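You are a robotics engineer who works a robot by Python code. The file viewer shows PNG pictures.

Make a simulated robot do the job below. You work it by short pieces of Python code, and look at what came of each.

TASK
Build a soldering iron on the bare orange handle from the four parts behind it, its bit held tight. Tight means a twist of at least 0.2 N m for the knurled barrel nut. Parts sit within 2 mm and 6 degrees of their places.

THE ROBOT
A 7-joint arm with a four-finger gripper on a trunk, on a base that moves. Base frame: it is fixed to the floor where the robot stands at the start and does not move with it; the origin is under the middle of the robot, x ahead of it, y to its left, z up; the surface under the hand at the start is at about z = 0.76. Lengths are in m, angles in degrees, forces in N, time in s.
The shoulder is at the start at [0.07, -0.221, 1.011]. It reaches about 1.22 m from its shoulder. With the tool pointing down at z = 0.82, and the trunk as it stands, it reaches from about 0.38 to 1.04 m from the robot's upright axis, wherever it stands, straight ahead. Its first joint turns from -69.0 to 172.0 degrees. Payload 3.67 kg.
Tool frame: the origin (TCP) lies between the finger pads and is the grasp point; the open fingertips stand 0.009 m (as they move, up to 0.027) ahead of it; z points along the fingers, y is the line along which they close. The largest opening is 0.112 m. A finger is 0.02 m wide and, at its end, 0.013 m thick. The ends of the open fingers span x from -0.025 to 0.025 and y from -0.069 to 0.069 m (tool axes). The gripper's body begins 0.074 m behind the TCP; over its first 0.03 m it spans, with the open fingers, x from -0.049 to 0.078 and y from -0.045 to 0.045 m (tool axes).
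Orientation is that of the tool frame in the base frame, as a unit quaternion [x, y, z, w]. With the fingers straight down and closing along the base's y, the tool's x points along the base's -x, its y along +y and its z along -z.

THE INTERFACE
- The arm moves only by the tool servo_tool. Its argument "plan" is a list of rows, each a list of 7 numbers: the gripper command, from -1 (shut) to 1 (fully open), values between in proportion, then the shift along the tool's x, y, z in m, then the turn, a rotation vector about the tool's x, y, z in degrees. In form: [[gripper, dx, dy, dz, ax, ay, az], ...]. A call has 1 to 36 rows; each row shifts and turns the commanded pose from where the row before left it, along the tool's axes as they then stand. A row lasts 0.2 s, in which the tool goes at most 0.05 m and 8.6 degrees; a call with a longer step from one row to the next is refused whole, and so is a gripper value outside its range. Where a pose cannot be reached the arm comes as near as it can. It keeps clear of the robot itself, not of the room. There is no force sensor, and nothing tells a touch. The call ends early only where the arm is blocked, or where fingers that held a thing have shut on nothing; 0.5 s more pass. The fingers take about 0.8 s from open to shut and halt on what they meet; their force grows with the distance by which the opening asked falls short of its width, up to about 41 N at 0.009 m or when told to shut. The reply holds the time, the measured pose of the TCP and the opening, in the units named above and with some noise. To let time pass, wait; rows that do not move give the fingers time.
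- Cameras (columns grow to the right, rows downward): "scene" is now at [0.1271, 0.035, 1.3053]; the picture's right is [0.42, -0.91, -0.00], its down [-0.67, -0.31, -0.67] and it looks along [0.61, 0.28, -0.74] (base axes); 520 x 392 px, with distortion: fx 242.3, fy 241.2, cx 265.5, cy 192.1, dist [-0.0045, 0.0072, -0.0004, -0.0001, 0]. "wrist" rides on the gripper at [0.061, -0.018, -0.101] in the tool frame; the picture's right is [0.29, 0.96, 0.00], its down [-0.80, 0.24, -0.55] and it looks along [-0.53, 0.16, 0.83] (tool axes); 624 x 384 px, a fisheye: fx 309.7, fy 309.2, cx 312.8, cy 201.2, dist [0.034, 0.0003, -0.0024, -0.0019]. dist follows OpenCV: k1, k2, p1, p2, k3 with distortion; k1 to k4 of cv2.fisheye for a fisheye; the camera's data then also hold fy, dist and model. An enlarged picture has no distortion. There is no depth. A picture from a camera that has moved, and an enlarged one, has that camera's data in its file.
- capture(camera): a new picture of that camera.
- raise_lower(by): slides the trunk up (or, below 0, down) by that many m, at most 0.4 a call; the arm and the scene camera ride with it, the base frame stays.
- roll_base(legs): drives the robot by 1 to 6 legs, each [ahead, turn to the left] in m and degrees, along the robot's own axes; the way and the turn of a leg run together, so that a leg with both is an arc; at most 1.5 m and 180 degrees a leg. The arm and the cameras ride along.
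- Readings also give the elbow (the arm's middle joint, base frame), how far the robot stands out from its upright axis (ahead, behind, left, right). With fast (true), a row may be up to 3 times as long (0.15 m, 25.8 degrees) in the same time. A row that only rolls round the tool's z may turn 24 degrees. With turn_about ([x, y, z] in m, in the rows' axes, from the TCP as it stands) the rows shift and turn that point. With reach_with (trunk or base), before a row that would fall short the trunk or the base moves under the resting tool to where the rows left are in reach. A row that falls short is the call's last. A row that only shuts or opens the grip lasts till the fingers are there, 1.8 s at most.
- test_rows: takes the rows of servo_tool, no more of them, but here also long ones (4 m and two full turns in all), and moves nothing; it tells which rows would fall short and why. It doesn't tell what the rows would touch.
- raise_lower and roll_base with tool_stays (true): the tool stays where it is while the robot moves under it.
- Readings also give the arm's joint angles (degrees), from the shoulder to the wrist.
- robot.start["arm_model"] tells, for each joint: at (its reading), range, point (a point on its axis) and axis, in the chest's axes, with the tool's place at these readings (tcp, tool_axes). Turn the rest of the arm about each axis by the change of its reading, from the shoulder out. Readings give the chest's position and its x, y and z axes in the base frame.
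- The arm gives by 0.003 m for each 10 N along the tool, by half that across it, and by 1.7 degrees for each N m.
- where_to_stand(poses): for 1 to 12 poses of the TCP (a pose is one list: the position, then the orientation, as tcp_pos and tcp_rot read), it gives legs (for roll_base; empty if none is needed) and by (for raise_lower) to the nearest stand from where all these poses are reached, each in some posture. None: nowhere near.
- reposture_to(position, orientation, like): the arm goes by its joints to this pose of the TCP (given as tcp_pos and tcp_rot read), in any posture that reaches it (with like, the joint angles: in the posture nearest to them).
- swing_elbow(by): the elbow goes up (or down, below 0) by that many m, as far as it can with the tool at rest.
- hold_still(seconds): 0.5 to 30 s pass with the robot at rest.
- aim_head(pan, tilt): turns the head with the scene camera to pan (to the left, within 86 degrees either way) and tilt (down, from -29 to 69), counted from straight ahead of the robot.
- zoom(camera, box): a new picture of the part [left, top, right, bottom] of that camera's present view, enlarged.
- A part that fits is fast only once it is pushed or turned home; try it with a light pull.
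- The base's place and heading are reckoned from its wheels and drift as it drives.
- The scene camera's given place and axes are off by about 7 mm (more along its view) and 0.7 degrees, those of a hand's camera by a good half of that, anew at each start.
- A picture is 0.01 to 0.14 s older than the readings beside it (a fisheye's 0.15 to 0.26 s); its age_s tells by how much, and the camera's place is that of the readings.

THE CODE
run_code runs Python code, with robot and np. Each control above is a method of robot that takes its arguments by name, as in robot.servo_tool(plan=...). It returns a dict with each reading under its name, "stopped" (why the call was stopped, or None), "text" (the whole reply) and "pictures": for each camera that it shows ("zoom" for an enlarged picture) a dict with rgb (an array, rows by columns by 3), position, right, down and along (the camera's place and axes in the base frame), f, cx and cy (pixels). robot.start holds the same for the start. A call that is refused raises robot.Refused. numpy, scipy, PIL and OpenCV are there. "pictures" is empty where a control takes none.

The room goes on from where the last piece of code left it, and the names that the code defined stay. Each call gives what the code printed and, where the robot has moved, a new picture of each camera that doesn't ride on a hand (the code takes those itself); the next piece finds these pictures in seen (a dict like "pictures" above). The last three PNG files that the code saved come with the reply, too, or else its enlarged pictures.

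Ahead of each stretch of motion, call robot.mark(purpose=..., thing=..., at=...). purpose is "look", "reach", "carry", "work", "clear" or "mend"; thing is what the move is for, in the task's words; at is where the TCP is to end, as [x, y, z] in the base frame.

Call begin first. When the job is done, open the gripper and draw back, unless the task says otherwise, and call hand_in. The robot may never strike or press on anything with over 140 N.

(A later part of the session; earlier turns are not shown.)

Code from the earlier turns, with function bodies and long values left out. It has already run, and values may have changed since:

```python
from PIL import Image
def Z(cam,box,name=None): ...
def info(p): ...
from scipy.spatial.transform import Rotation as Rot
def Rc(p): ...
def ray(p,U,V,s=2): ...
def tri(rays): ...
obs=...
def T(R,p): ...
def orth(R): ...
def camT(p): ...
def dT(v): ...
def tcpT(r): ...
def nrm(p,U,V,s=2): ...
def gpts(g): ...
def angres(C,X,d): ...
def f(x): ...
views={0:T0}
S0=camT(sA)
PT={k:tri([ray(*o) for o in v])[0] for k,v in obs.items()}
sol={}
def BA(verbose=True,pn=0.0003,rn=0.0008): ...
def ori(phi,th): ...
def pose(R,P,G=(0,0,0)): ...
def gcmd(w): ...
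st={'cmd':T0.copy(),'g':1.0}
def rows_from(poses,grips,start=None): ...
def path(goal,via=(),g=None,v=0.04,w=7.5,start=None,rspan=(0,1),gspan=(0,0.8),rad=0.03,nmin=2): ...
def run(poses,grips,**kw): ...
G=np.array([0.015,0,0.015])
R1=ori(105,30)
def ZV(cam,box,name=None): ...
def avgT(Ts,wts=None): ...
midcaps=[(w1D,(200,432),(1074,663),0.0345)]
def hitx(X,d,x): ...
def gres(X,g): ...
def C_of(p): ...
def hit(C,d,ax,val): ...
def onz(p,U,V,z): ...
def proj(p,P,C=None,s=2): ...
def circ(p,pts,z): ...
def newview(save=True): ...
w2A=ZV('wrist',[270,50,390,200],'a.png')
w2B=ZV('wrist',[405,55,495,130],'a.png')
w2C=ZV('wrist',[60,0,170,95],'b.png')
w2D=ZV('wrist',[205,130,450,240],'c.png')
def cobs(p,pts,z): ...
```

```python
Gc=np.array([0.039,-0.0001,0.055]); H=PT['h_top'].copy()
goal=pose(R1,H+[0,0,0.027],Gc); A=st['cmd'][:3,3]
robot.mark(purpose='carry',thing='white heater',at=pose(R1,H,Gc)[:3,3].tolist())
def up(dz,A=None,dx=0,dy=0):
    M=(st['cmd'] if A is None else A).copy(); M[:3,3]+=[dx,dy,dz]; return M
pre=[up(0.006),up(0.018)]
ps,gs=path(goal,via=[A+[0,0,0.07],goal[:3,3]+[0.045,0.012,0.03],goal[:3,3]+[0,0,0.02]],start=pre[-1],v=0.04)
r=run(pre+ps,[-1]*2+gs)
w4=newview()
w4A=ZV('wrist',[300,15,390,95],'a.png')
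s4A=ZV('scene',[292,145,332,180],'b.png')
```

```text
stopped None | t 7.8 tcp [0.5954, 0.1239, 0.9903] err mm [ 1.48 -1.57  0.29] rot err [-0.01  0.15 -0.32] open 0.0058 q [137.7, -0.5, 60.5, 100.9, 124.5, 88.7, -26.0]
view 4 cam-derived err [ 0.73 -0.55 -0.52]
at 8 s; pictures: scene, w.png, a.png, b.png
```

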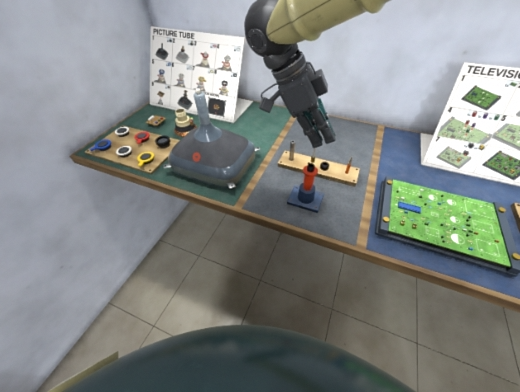

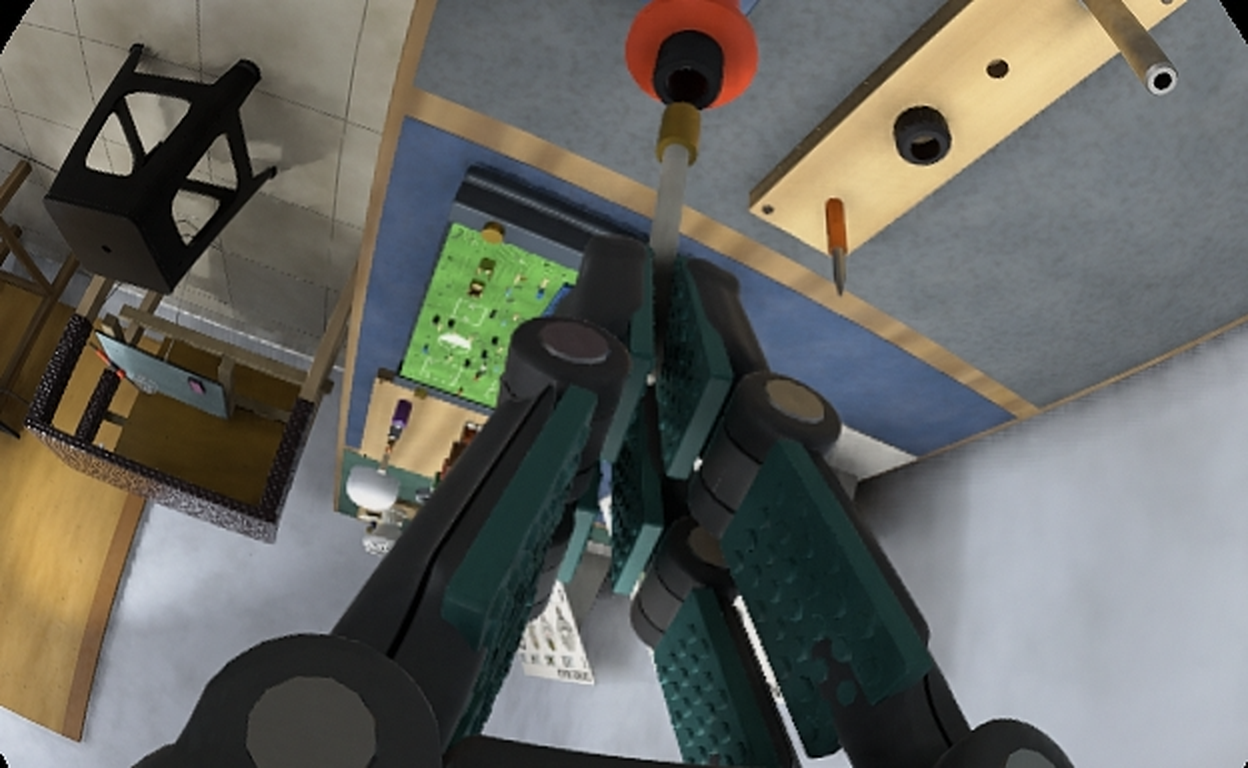

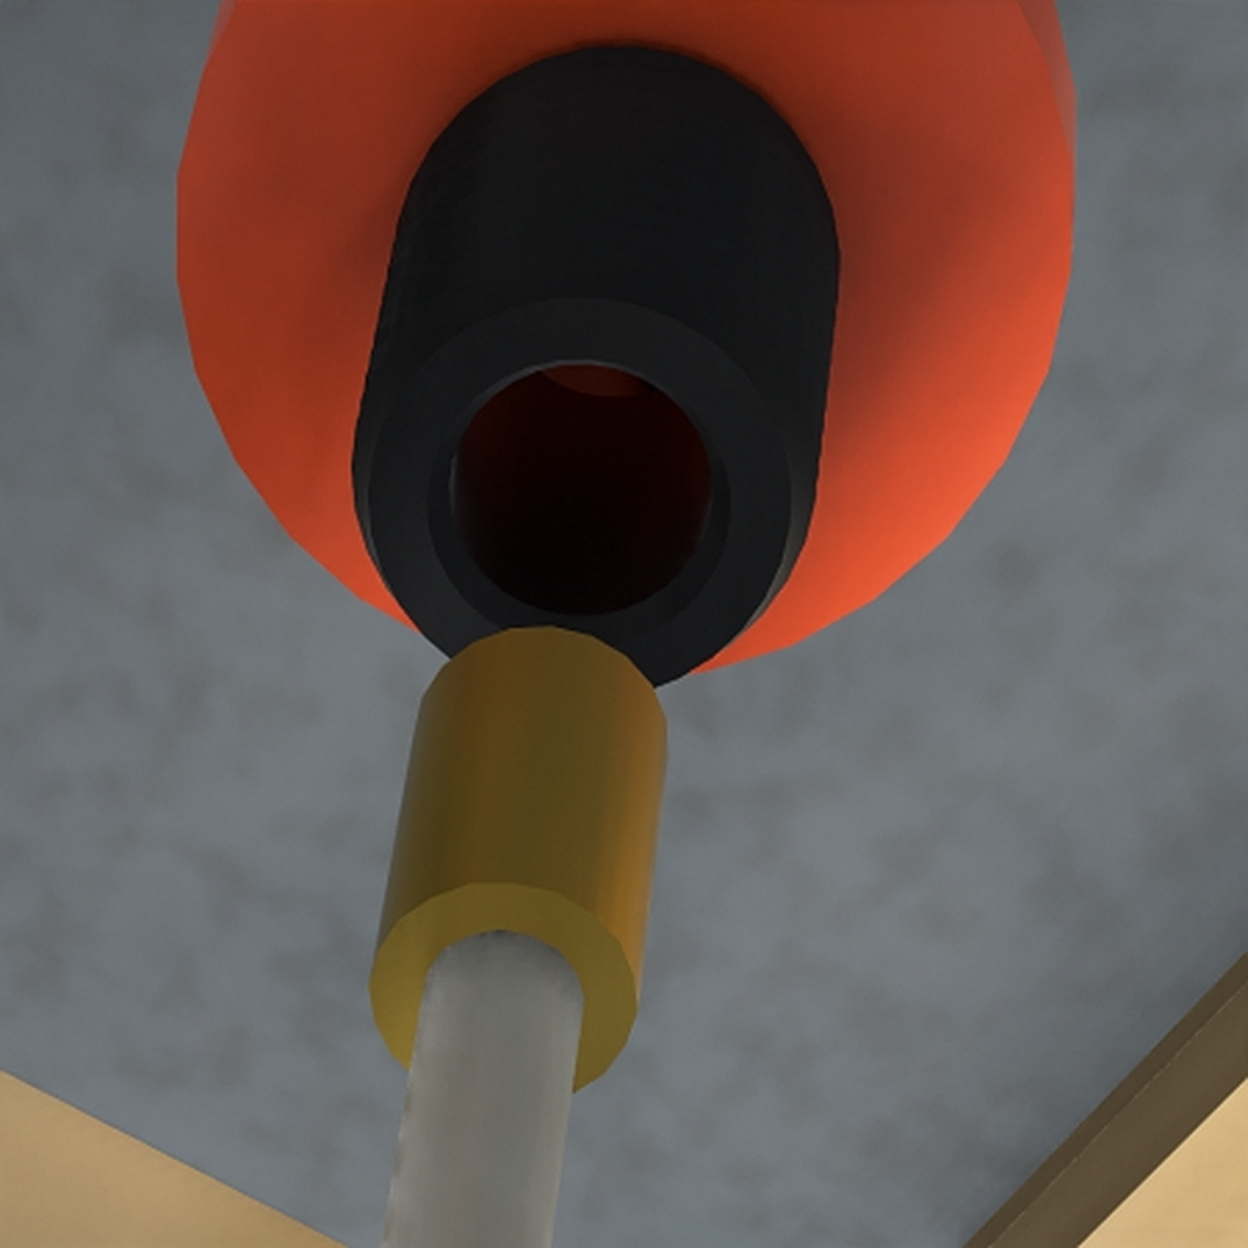

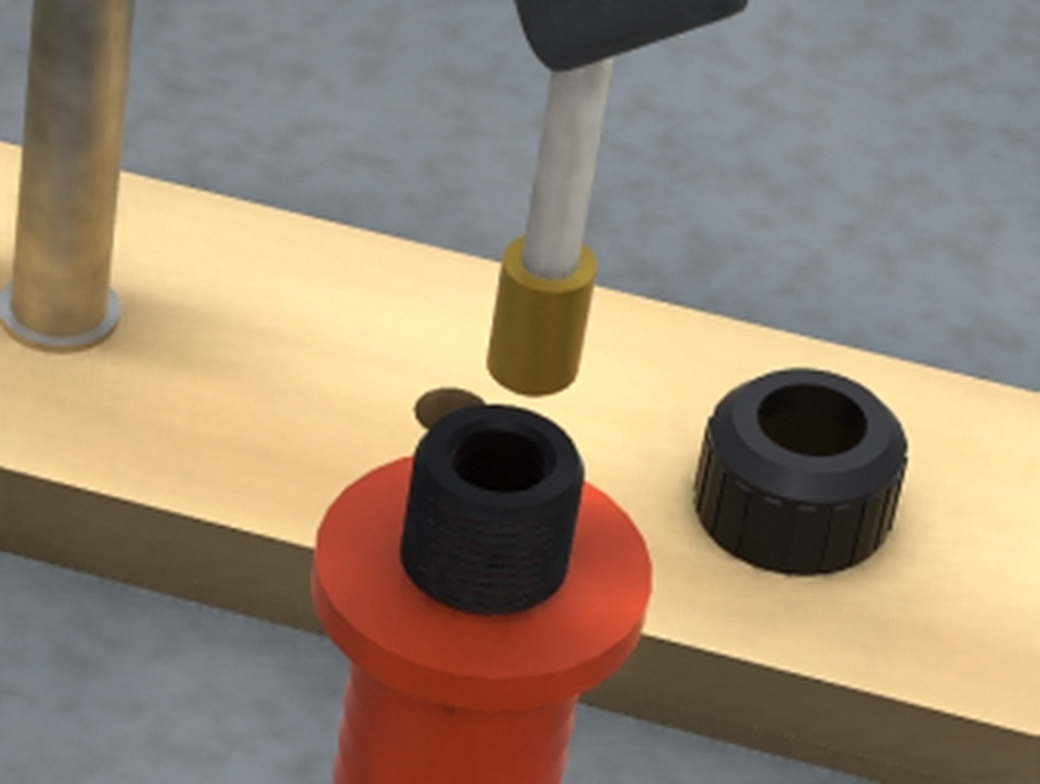

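```python
w4B=ZV('wrist',[365,45,485,155],'a.png')
w4C=ZV('wrist',[550,0,610,55],'b.png')
def gam(p,name,g=0.5):
    a=(255*(p['rgb']/255.)**g).astype(np.uint8); Image.fromarray(a).resize((a.shape[1]*2,a.shape[0]*2),Image.LANCZOS).save(name)
s4B=ZV('scene',[298,153,324,174]); gam(s4B,'c.png',0.6)
```

```text
at 8 s; pictures: a.png, b.png, c.png
```

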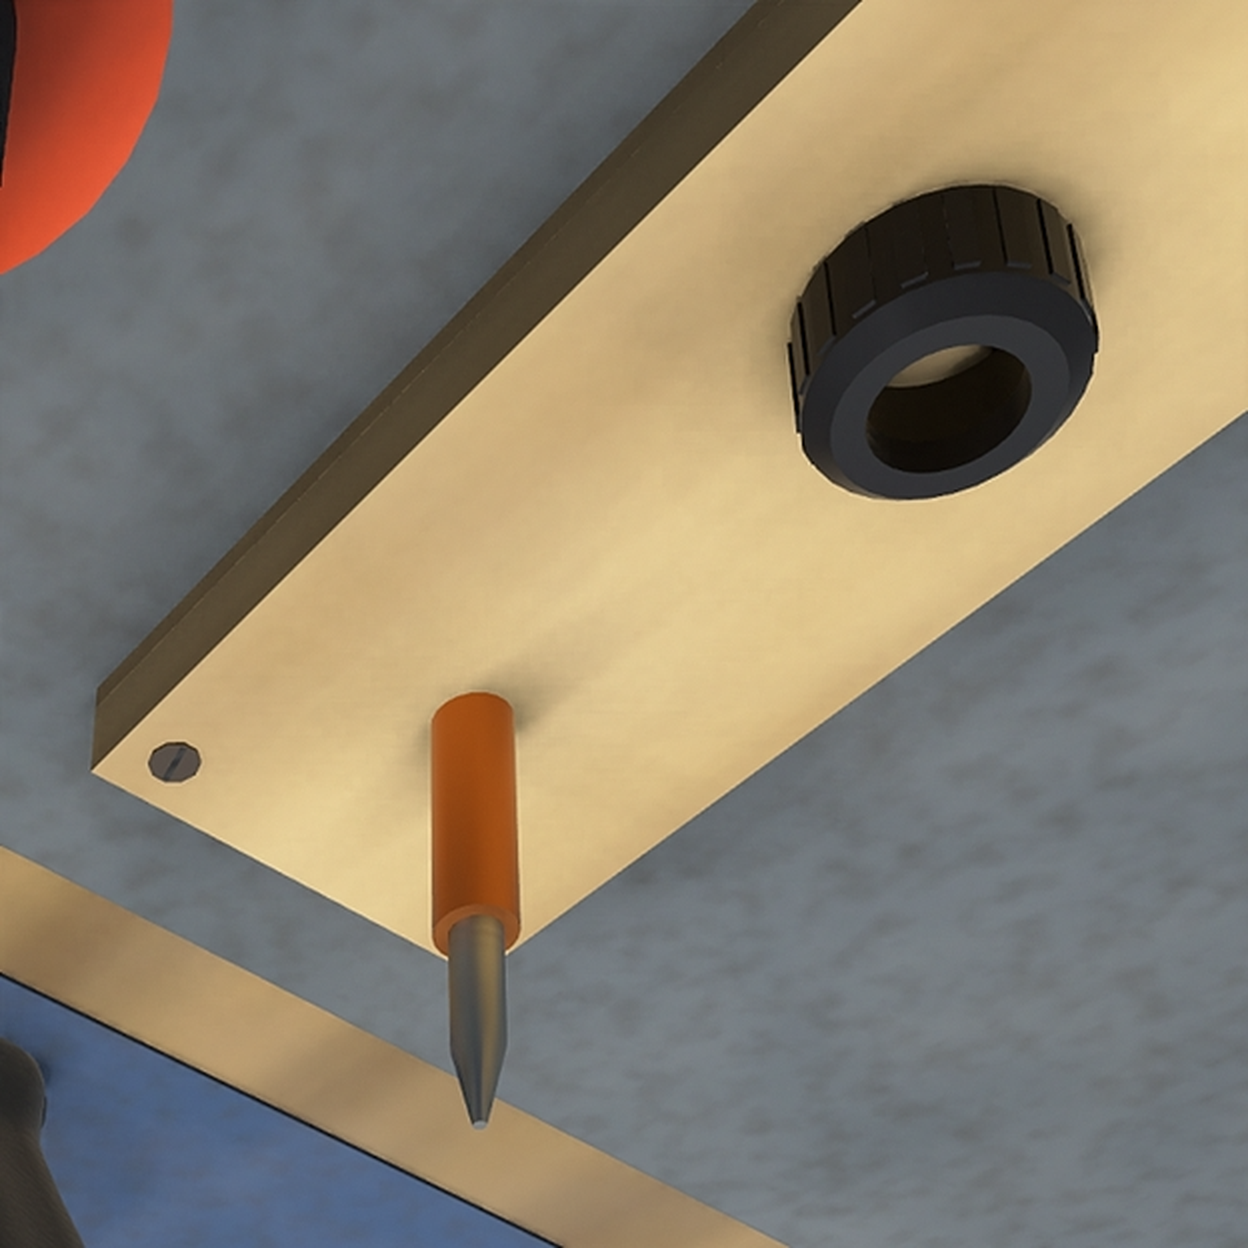

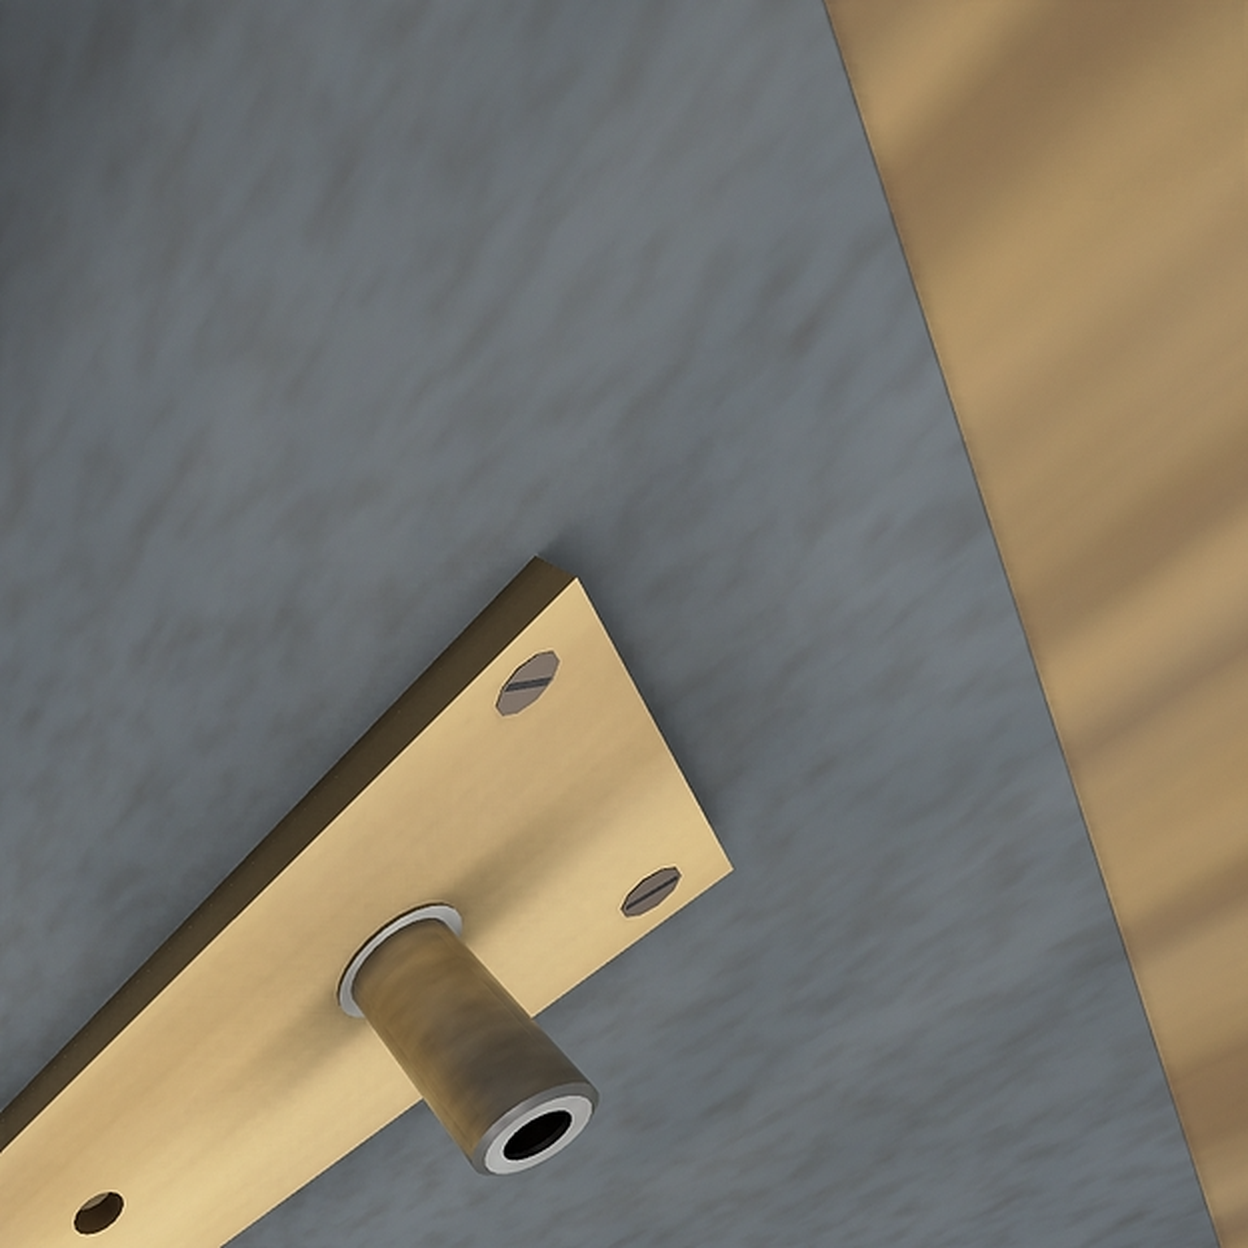

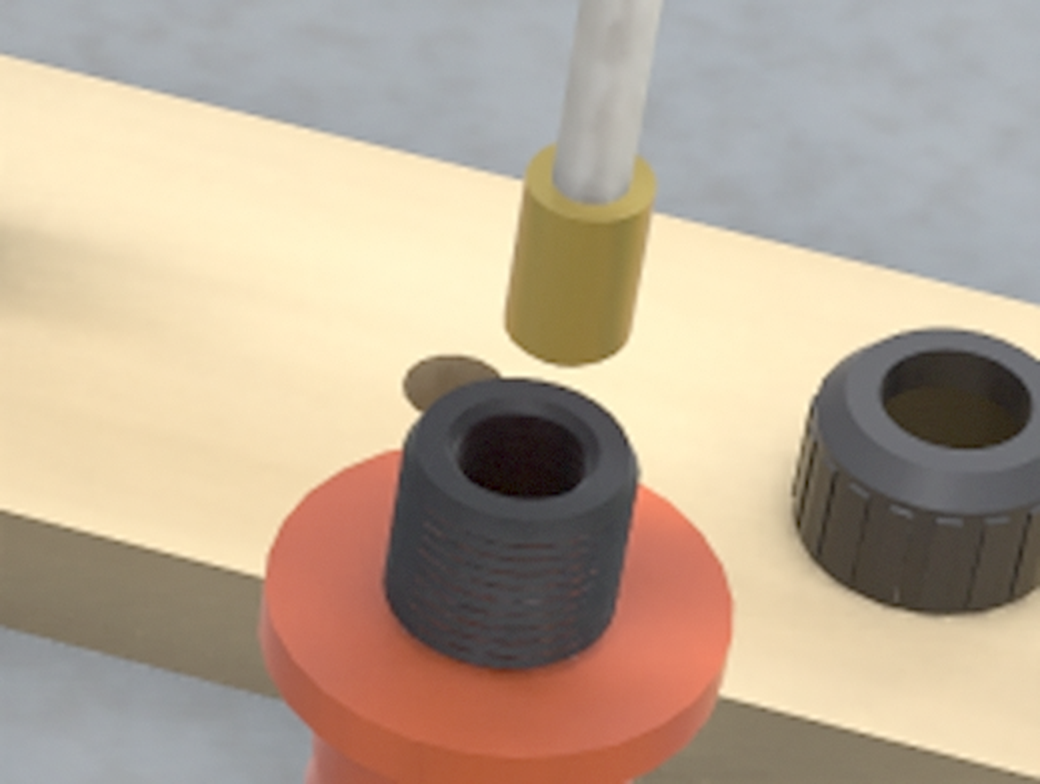

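```python
info(w4C); info(w4A); info(s4B)
obs['h_top'].append(cobs(w4A,[(428,495),(730,510),(580,359),(610,643)],0.896))
obs['h_flange'].append(cobs(w4A,[(177,200),(196,372),(306,545),(1072,230),(1003,462),(790,647)],0.8792))
obs['nut_top'].append((w4B,949,409.5)); obs['bit_tip'].append((w4B,480,1125)); obs['bit_sh'].append((w4B,477,932)); obs['scr_nr'].append((w4B,174,762)); obs['c_nr'].append((w4B,91,770))
if np.allclose(w4C['along'],w4A['along'],atol=0.01):
    for k,U,V in [('scr_nl',528,684),('scr_fl',651,892),('c_nl',577,578),('c_fl',733,868),('barrel_top',537,1135)]: obs[k].append((w4C,U,V))
BA(pn=0.0005,rn=0.0015)
def C_of(p): return sol['V'].get(p['view'],views.get(p['view']))@sol['X'] if p['cam']=='wrist' else S0@sol['S']
def wray(p,U,V):
    C=C_of(p); return C[:3,3],C[:3,:3]@nrm(p,U,V)
H=PT['h_top'].copy()
off=np.array([523.5,448])-proj(s4B,H)[0]; print('scene off',off)
ct=tri([wray(s4B,*(np.array([590,183])-off)),wray(*cobs(w4A,[(369,988),(637,1008),(500,882),(574,1092)],0.923))])
cb=tri([wray(s4B,*(np.array([568,324])-off)),wray(*cobs(w4A,[(421,700),(667,720),(548,626),(452,659),(620,651)],0.909))])
print(ct,cb,ct[0]-H,cb[0]-H); print('pred',(sol['V'][4]@np.r_[Gc,1])[:3]-H)
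print(sol['V'][4][:3,3]-st['cmd'][:3,3],np.degrees(Rot.from_matrix(sol['V'][4][:3,:3]@st['cmd'][:3,:3].T).as_rotvec()))
for dz in (0.012,0.014,0.016,0.018): print('depth',dz,np.linalg.norm(onz(w4A,605,396,H[2]-dz)[:2]-H[:2]))
print(circ(w4A,[(450,485),(712,495),(575,615),(585,365)],H[2]-0.0008))
```

```text
{'position': [0.5506, 0.2204, 1.0467], 'right': [0.8609, 0.4872, -0.1464], 'down': [0.3405, -0.338, 0.8774], 'along': [0.378, -0.8053, -0.4568], 'f': 412.9, 'cx': -261.8, 'cy': 885.5, 'age_s': 0.177, 'cam': 'wrist', 'view': 4} (624, 624, 3)
{'position': [0.5506, 0.2204, 1.0467], 'right': [0.8609, 0.4872, -0.1464], 'down': [0.3405, -0.338, 0.8774], 'along': [0.378, -0.8053, -0.4568], 'f': 1857.3, 'cx': 89.0, 'cy': 1285.1, 'age_s': 0.177, 'cam': 'wrist', 'view': 4} (624, 624, 3)
{'position': [0.1271, 0.0348, 1.3052], 'right': [0.4178, -0.9085, -0.0004], 'down': [-0.673, -0.3092, -0.6719], 'along': [0.6103, 0.281, -0.7406], 'f': 3756.8, 'cx': -446.3, 'cy': 641.2, 'age_s': 0.039, 'cam': 'scene', 'view': 4} (392, 520, 3)
circle [0.5919 0.1324] 12.25
circle [0.5921 0.1319] 38.14
cost 39.278094077940146 wrist [-0.0007 -0.0054  0.004 ] [-0.2563 -0.2147 -0.1001] [0.0003 0.001  0.0014] 
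scene [ 0.0031 -0.0054  0.0076] [-0.3726 -0.973   0.231 ] 
g [ 0.0151  0.0064  0.0566  0.0027 -0.0364  0.0567  0.026   0.0693 -0.0428  0.0255  0.0279 -0.0807] cam [ 0.0631 -0.0197 -0.095 ]
view 0 [-0.0002  0.0008 -0.0002] [-0.1057  0.0895  0.0792]
view 1 [ 0.0009 -0.0002  0.    ] [ 0.0144  0.0396 -0.0195]
view 2 [-0.0007  0.0001  0.0003] [0.0091 0.0291 0.0409]
view 3 [0. 0. 0.] [0. 0. 0.]
view 4 [-0.0002  0.     -0.0003] [-0.1026 -0.1046  0.0335]
barrel_top [0.7285 0.2288 0.8481] [0.0005 0.0009 0.0015]
barrel_base [0.7285 0.2288 0.7783] [0.0006 0.001  0.0017]
heater_tip [0.7314 0.1685 0.8435] [0.0005 0.0009 0.0015]
heater_collar [0.7314 0.1686 0.7809] [0.0005 0.001  0.0016]
scr_nl [0.7003 0.2546 0.7776] [0.0006 0.001  0.0016]
c_nl [0.6918 0.2622 0.7776] [0.0006 0.001  0.0015]
c_fl [0.7617 0.2656 0.7776] [0.0007 0.001  0.0016]
c_nl_b [0.6917 0.2622 0.7619] [0.0006 0.001  0.0017]
nut_top [0.7311 0.1179 0.7946] [0.0005 0.001  0.0015]
bit_tip [0.7372 0.0484 0.8437] [0.0006 0.001  0.0015]
bit_sh [0.7372 0.0484 0.8136] [0.0006 0.001  0.0016]
scr_nr [0.7114 0.02   0.7777] [0.0006 0.0011 0.0015]
scr_fr [0.7655 0.0226 0.7777] [0.0007 0.0011 0.0015]
c_fr [0.774  0.0152 0.7775] [0.0007 0.0011 0.0015]
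h_top [0.5925 0.1317 0.8958] [0.0005 0.0009 0.0014]
h_flange [0.5924 0.1317 0.8797] [0.0005 0.0009 0.0014]
b_fl [0.6168 0.1691 0.774 ] [0.0005 0.001  0.0015]
b_fr [0.6203 0.0971 0.7739] [0.0005 0.001  0.0015]
b_nl [0.5647 0.1666 0.7741] [0.0006 0.001  0.0015]
b_nr [0.5683 0.0944 0.774 ] [0.0006 0.001  0.0015]
scr_fl [0.7544 0.2573 0.7776] [0.0007 0.001  0.0016]
c_nr [0.7038 0.0117 0.7775] [0.0006 0.0011 0.0015]
[]
scene off [ 3.0644 -2.1507]
circle [0.5932 0.1303] 10.17
circle [0.593  0.1307] 10.11
(array([0.5933, 0.1302, 0.9231]), [np.float64(0.15), np.float64(0.15)]) (array([0.5933, 0.1302, 0.9086]), [np.float64(0.26), np.float64(0.26)]) [ 0.0008 -0.0015  0.0273] [ 0.0008 -0.0015  0.0128]
pred [ 0.0005 -0.0011  0.0273]
[ 0.0008 -0.0008  0.0003] [-0.0934 -0.0331 -0.1428]
depth 0.012 0.0029029490770432274
depth 0.014 0.004167180403624147
depth 0.016 0.005434236092765988
depth 0.018 0.006702514567729042
(array([0.5924, 0.1317]), np.float64(10.7))
at 8 s; pictures: none, as the robot has not moved
```

```python
goal=up(-0.0113,dx=-0.0006,dy=0.0012)
r=run(*path(goal,v=0.008))
w5=newview(False)
w5A=ZV('wrist',[300,15,390,95]); gam(w5A,'a.png',0.6)
s5B=ZV('scene',[298,153,324,174]); gam(s5B,'c.png',0.6)
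```

```text
stopped None | t 8.5 tcp [0.5945, 0.127, 0.9788] err mm [1.18 0.33 0.09] rot err [-0.02  0.01 -0.19] open 0.0058 q [137.1, -1.0, 60.2, 101.2, 124.1, 87.9, -25.3]
view 5 cam-derived err [ 0.81 -0.99  0.94]
at 9 s; pictures: scene, a.png, c.png
```

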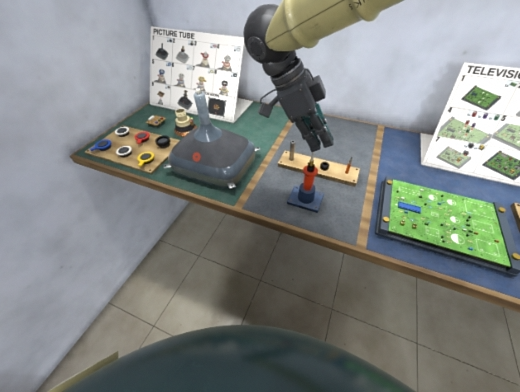

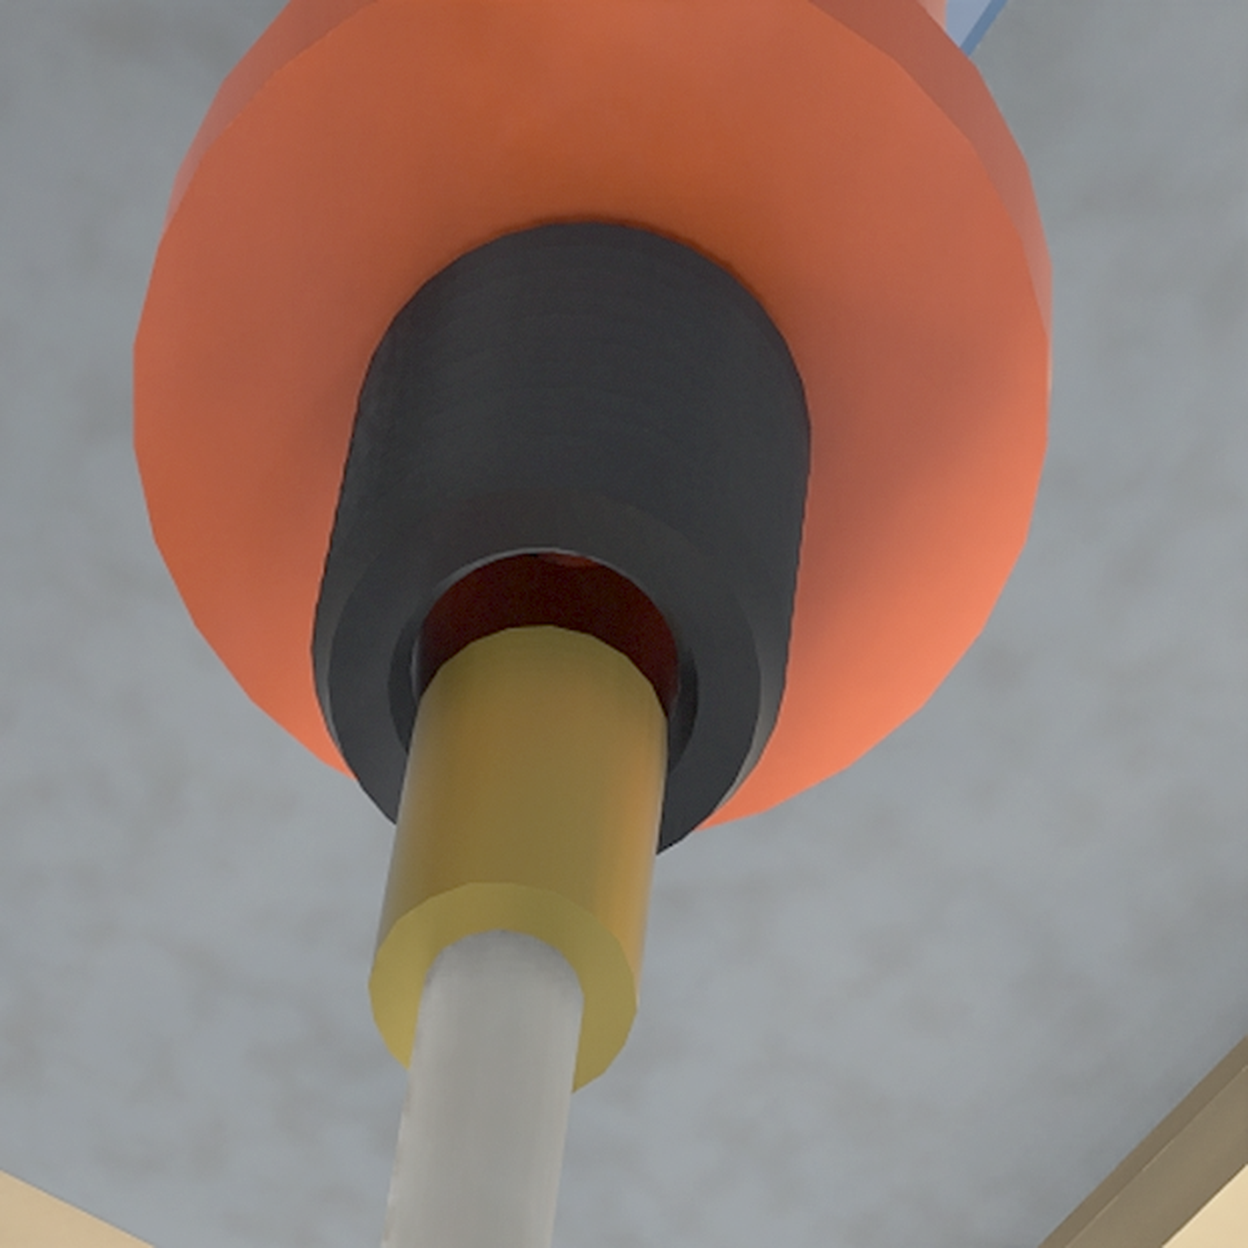

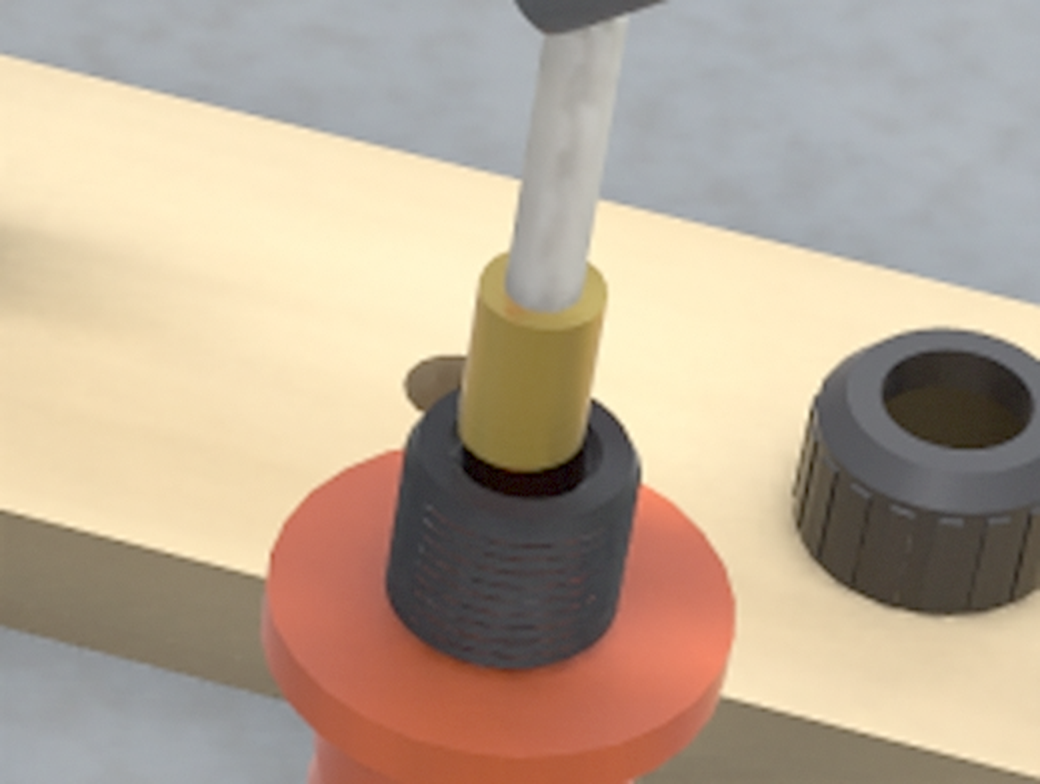

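```python
base5=st['cmd'].copy()
ps=[up(-d,dx=-0.0002,dy=-0.0003) for d in (0.002,0.005,0.009,0.013,0.016,0.019,0.021,0.0225)]
robot.mark(purpose='work',thing='white heater',at=ps[-1][:3,3].tolist())
r=run(ps,[-1]*len(ps))
w6=newview(False)
w6A=ZV('wrist',[270,50,390,200]); gam(w6A,'a.png',0.6)
s6B=ZV('scene',[298,153,324,174]); gam(s6B,'c.png',0.6)
```

```text
stopped None | t 10.4 tcp [0.5947, 0.1255, 0.9621] err mm [ 1.58 -0.87  5.89] rot err [ 0.02 -0.12 -0.08] open 0.0058 q [136.2, -1.5, 59.6, 101.9, 123.2, 86.6, -24.1]
view 6 cam-derived err [-0.08 -1.    6.13]
at 10 s; pictures: scene, a.png, c.png
```

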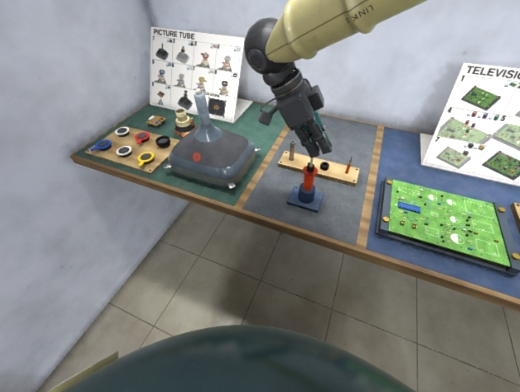

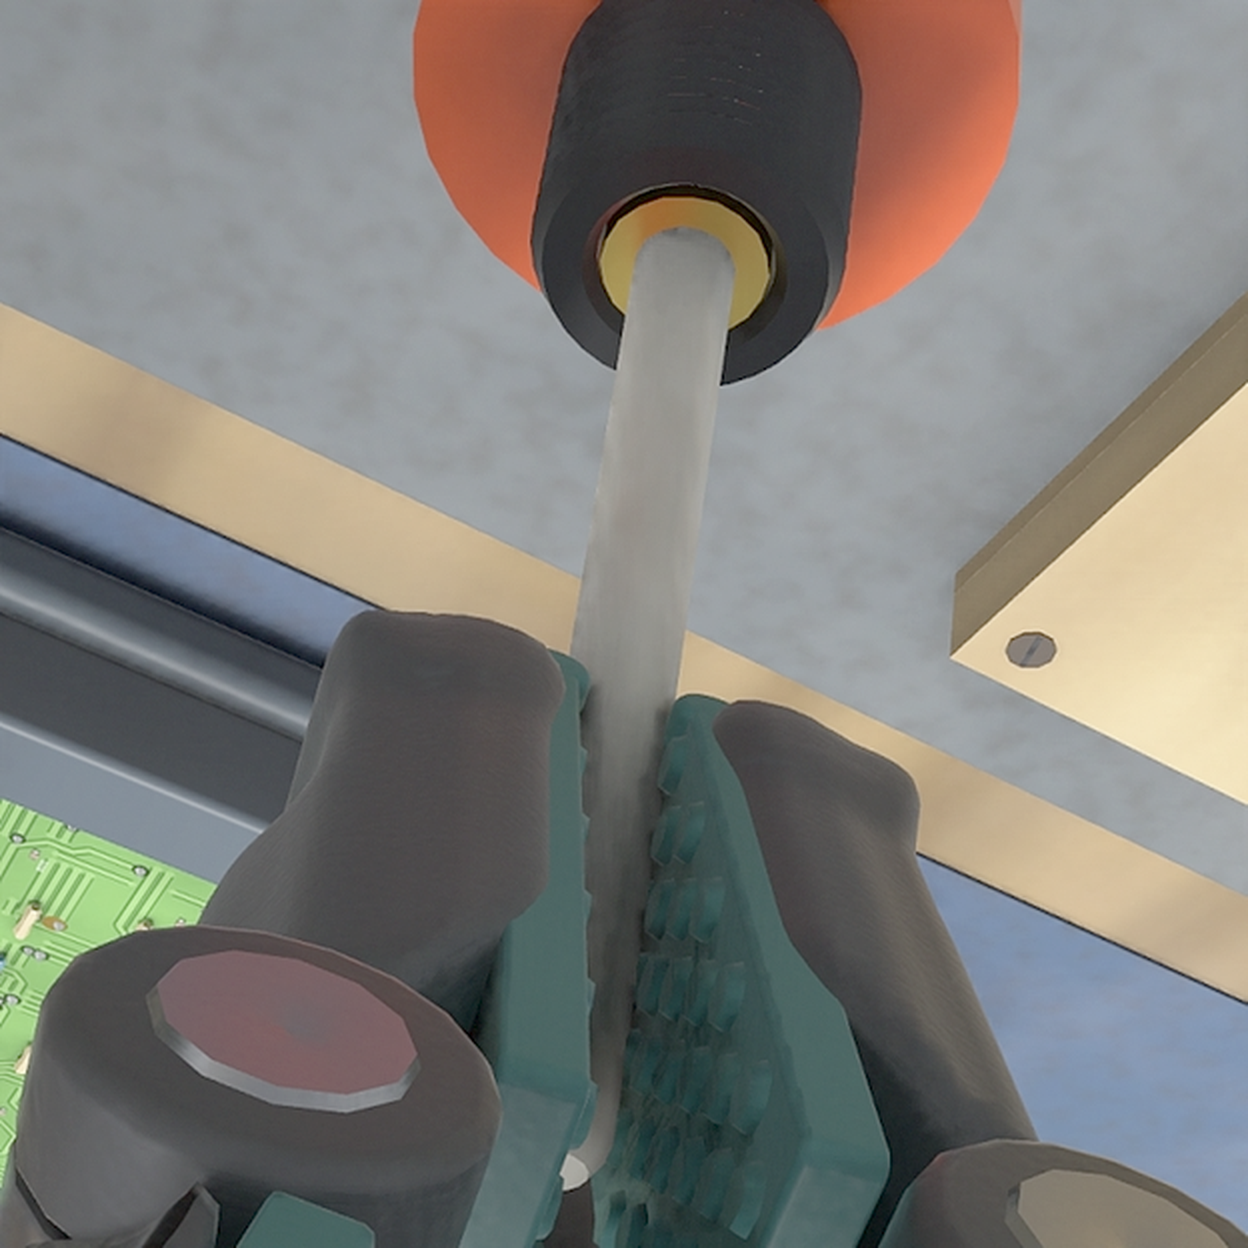

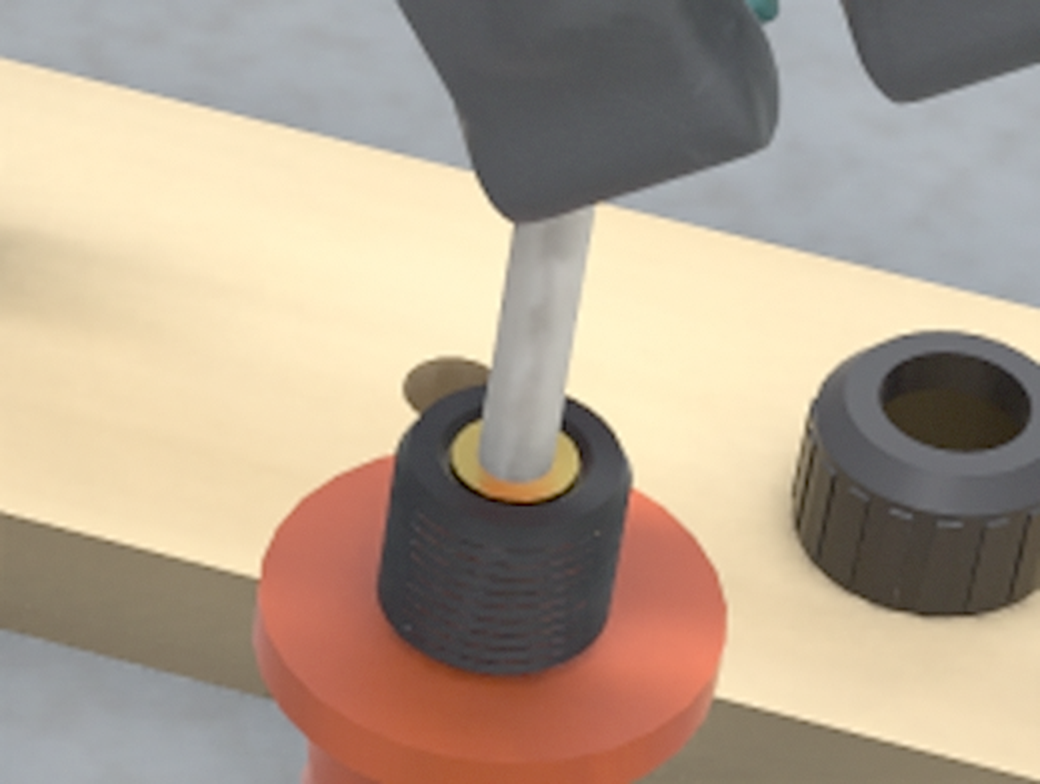

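```python
pressed=st['cmd'].copy()
ps=[up(d) for d in (0.003,0.006,0.0075)]
robot.mark(purpose='work',thing='white heater',at=ps[-1][:3,3].tolist())
r=run(ps,[-1]*len(ps))
w7=newview(False)
w7A=ZV('wrist',[270,50,390,200]); gam(w7A,'a.png',0.6)
s7B=ZV('scene',[298,153,324,174]); gam(s7B,'c.png',0.6)
```

```text
stopped None | t 11.3 tcp [0.5938, 0.1253, 0.9631] err mm [ 0.68 -1.07 -0.61] rot err [ 0.09 -0.03 -0.1 ] open 0.0058 q [136.3, -1.3, 59.8, 101.9, 123.3, 86.8, -24.2]
view 7 cam-derived err [ 0.19 -1.05  0.42]
at 11 s; pictures: scene, a.png, c.png
```

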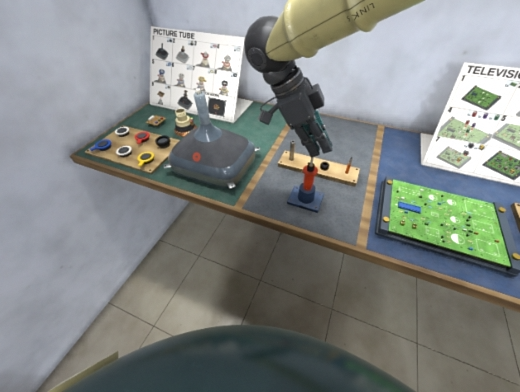

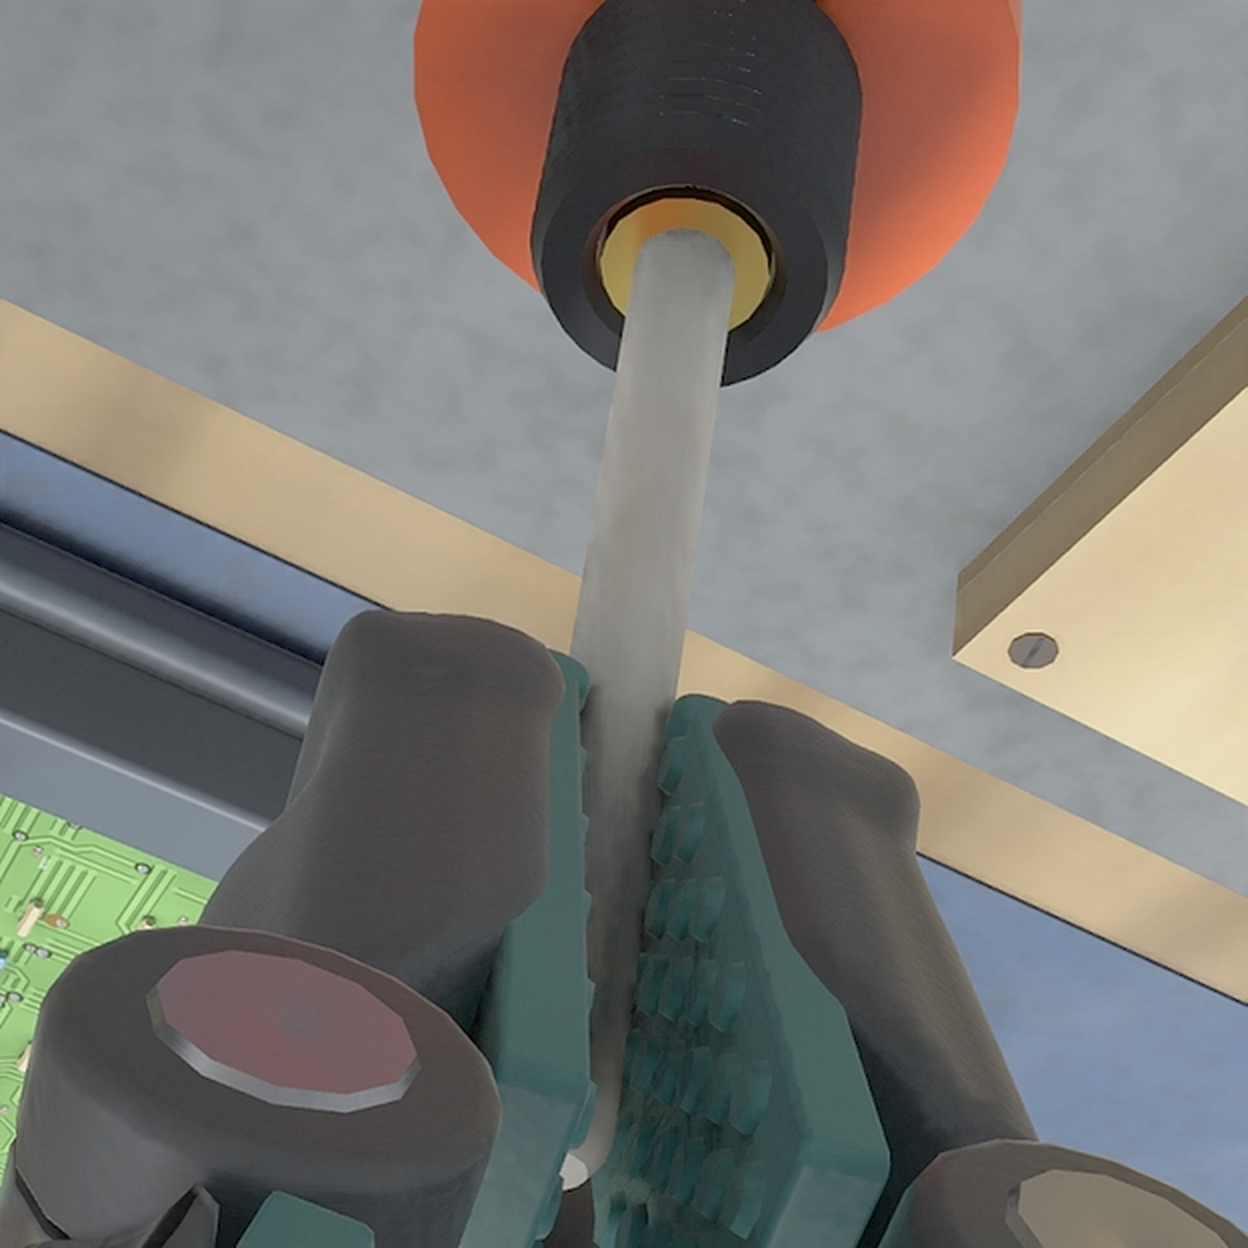

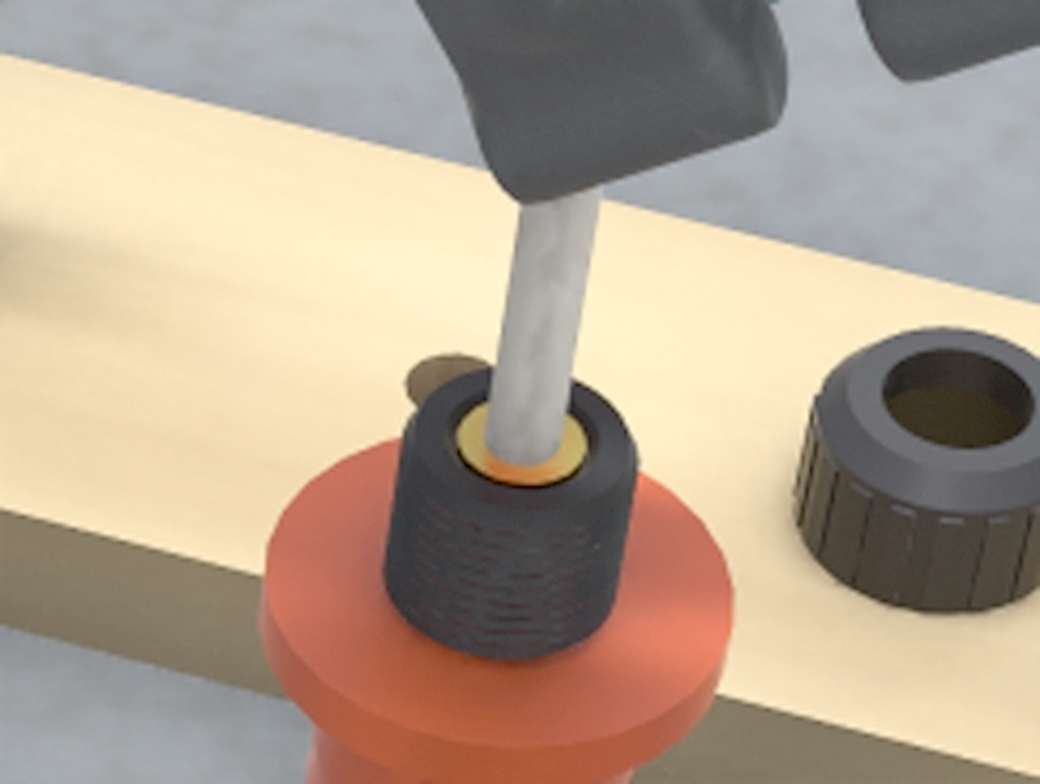

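```python
robot.mark(purpose='clear',thing='white heater',at=up(0.04)[:3,3].tolist())
d=up(-0.0015)
r=run([d,d],[-1,gcmd(0.028)])
B=PT['bit_sh'].copy()
goal=pose(R1,[B[0],B[1]+0.0004,0.808],G); A=st['cmd'][:3,3]
robot.mark(purpose='reach',thing='copper bit',at=goal[:3,3].tolist())
ps,gs=path(goal,via=[A+[0,0,0.06],A+[0.08,-0.045,0.05],goal[:3,3]+[0,0,0.095]],v=0.04,rad=0.025)
r=run(ps,gs)
w8=newview()
w8A=ZV('wrist',[270,70,390,220],'a.png')
s8B=ZV('scene',[295,140,365,185],'c.png')
```

```text
stopped None | t 11.9 tcp [0.595, 0.1252, 0.9628] err mm [ 1.88 -1.17  0.59] rot err [ 0.    0.03 -0.12] open 0.0279 q [136.3, -1.3, 59.7, 102.0, 123.3, 86.7, -24.2]
stopped None | t 14.5 tcp [0.7383, 0.0414, 0.8288] err mm [-0.34 -2.05  0.31] rot err [ 0.    0.03 -0.12] open 0.0279 q [123.1, 2.0, 48.8, 93.3, 110.2, 80.2, -31.5]
view 8 cam-derived err [-0.33 -1.43  2.49]
at 15 s; pictures: scene, w.png, a.png, c.png
```

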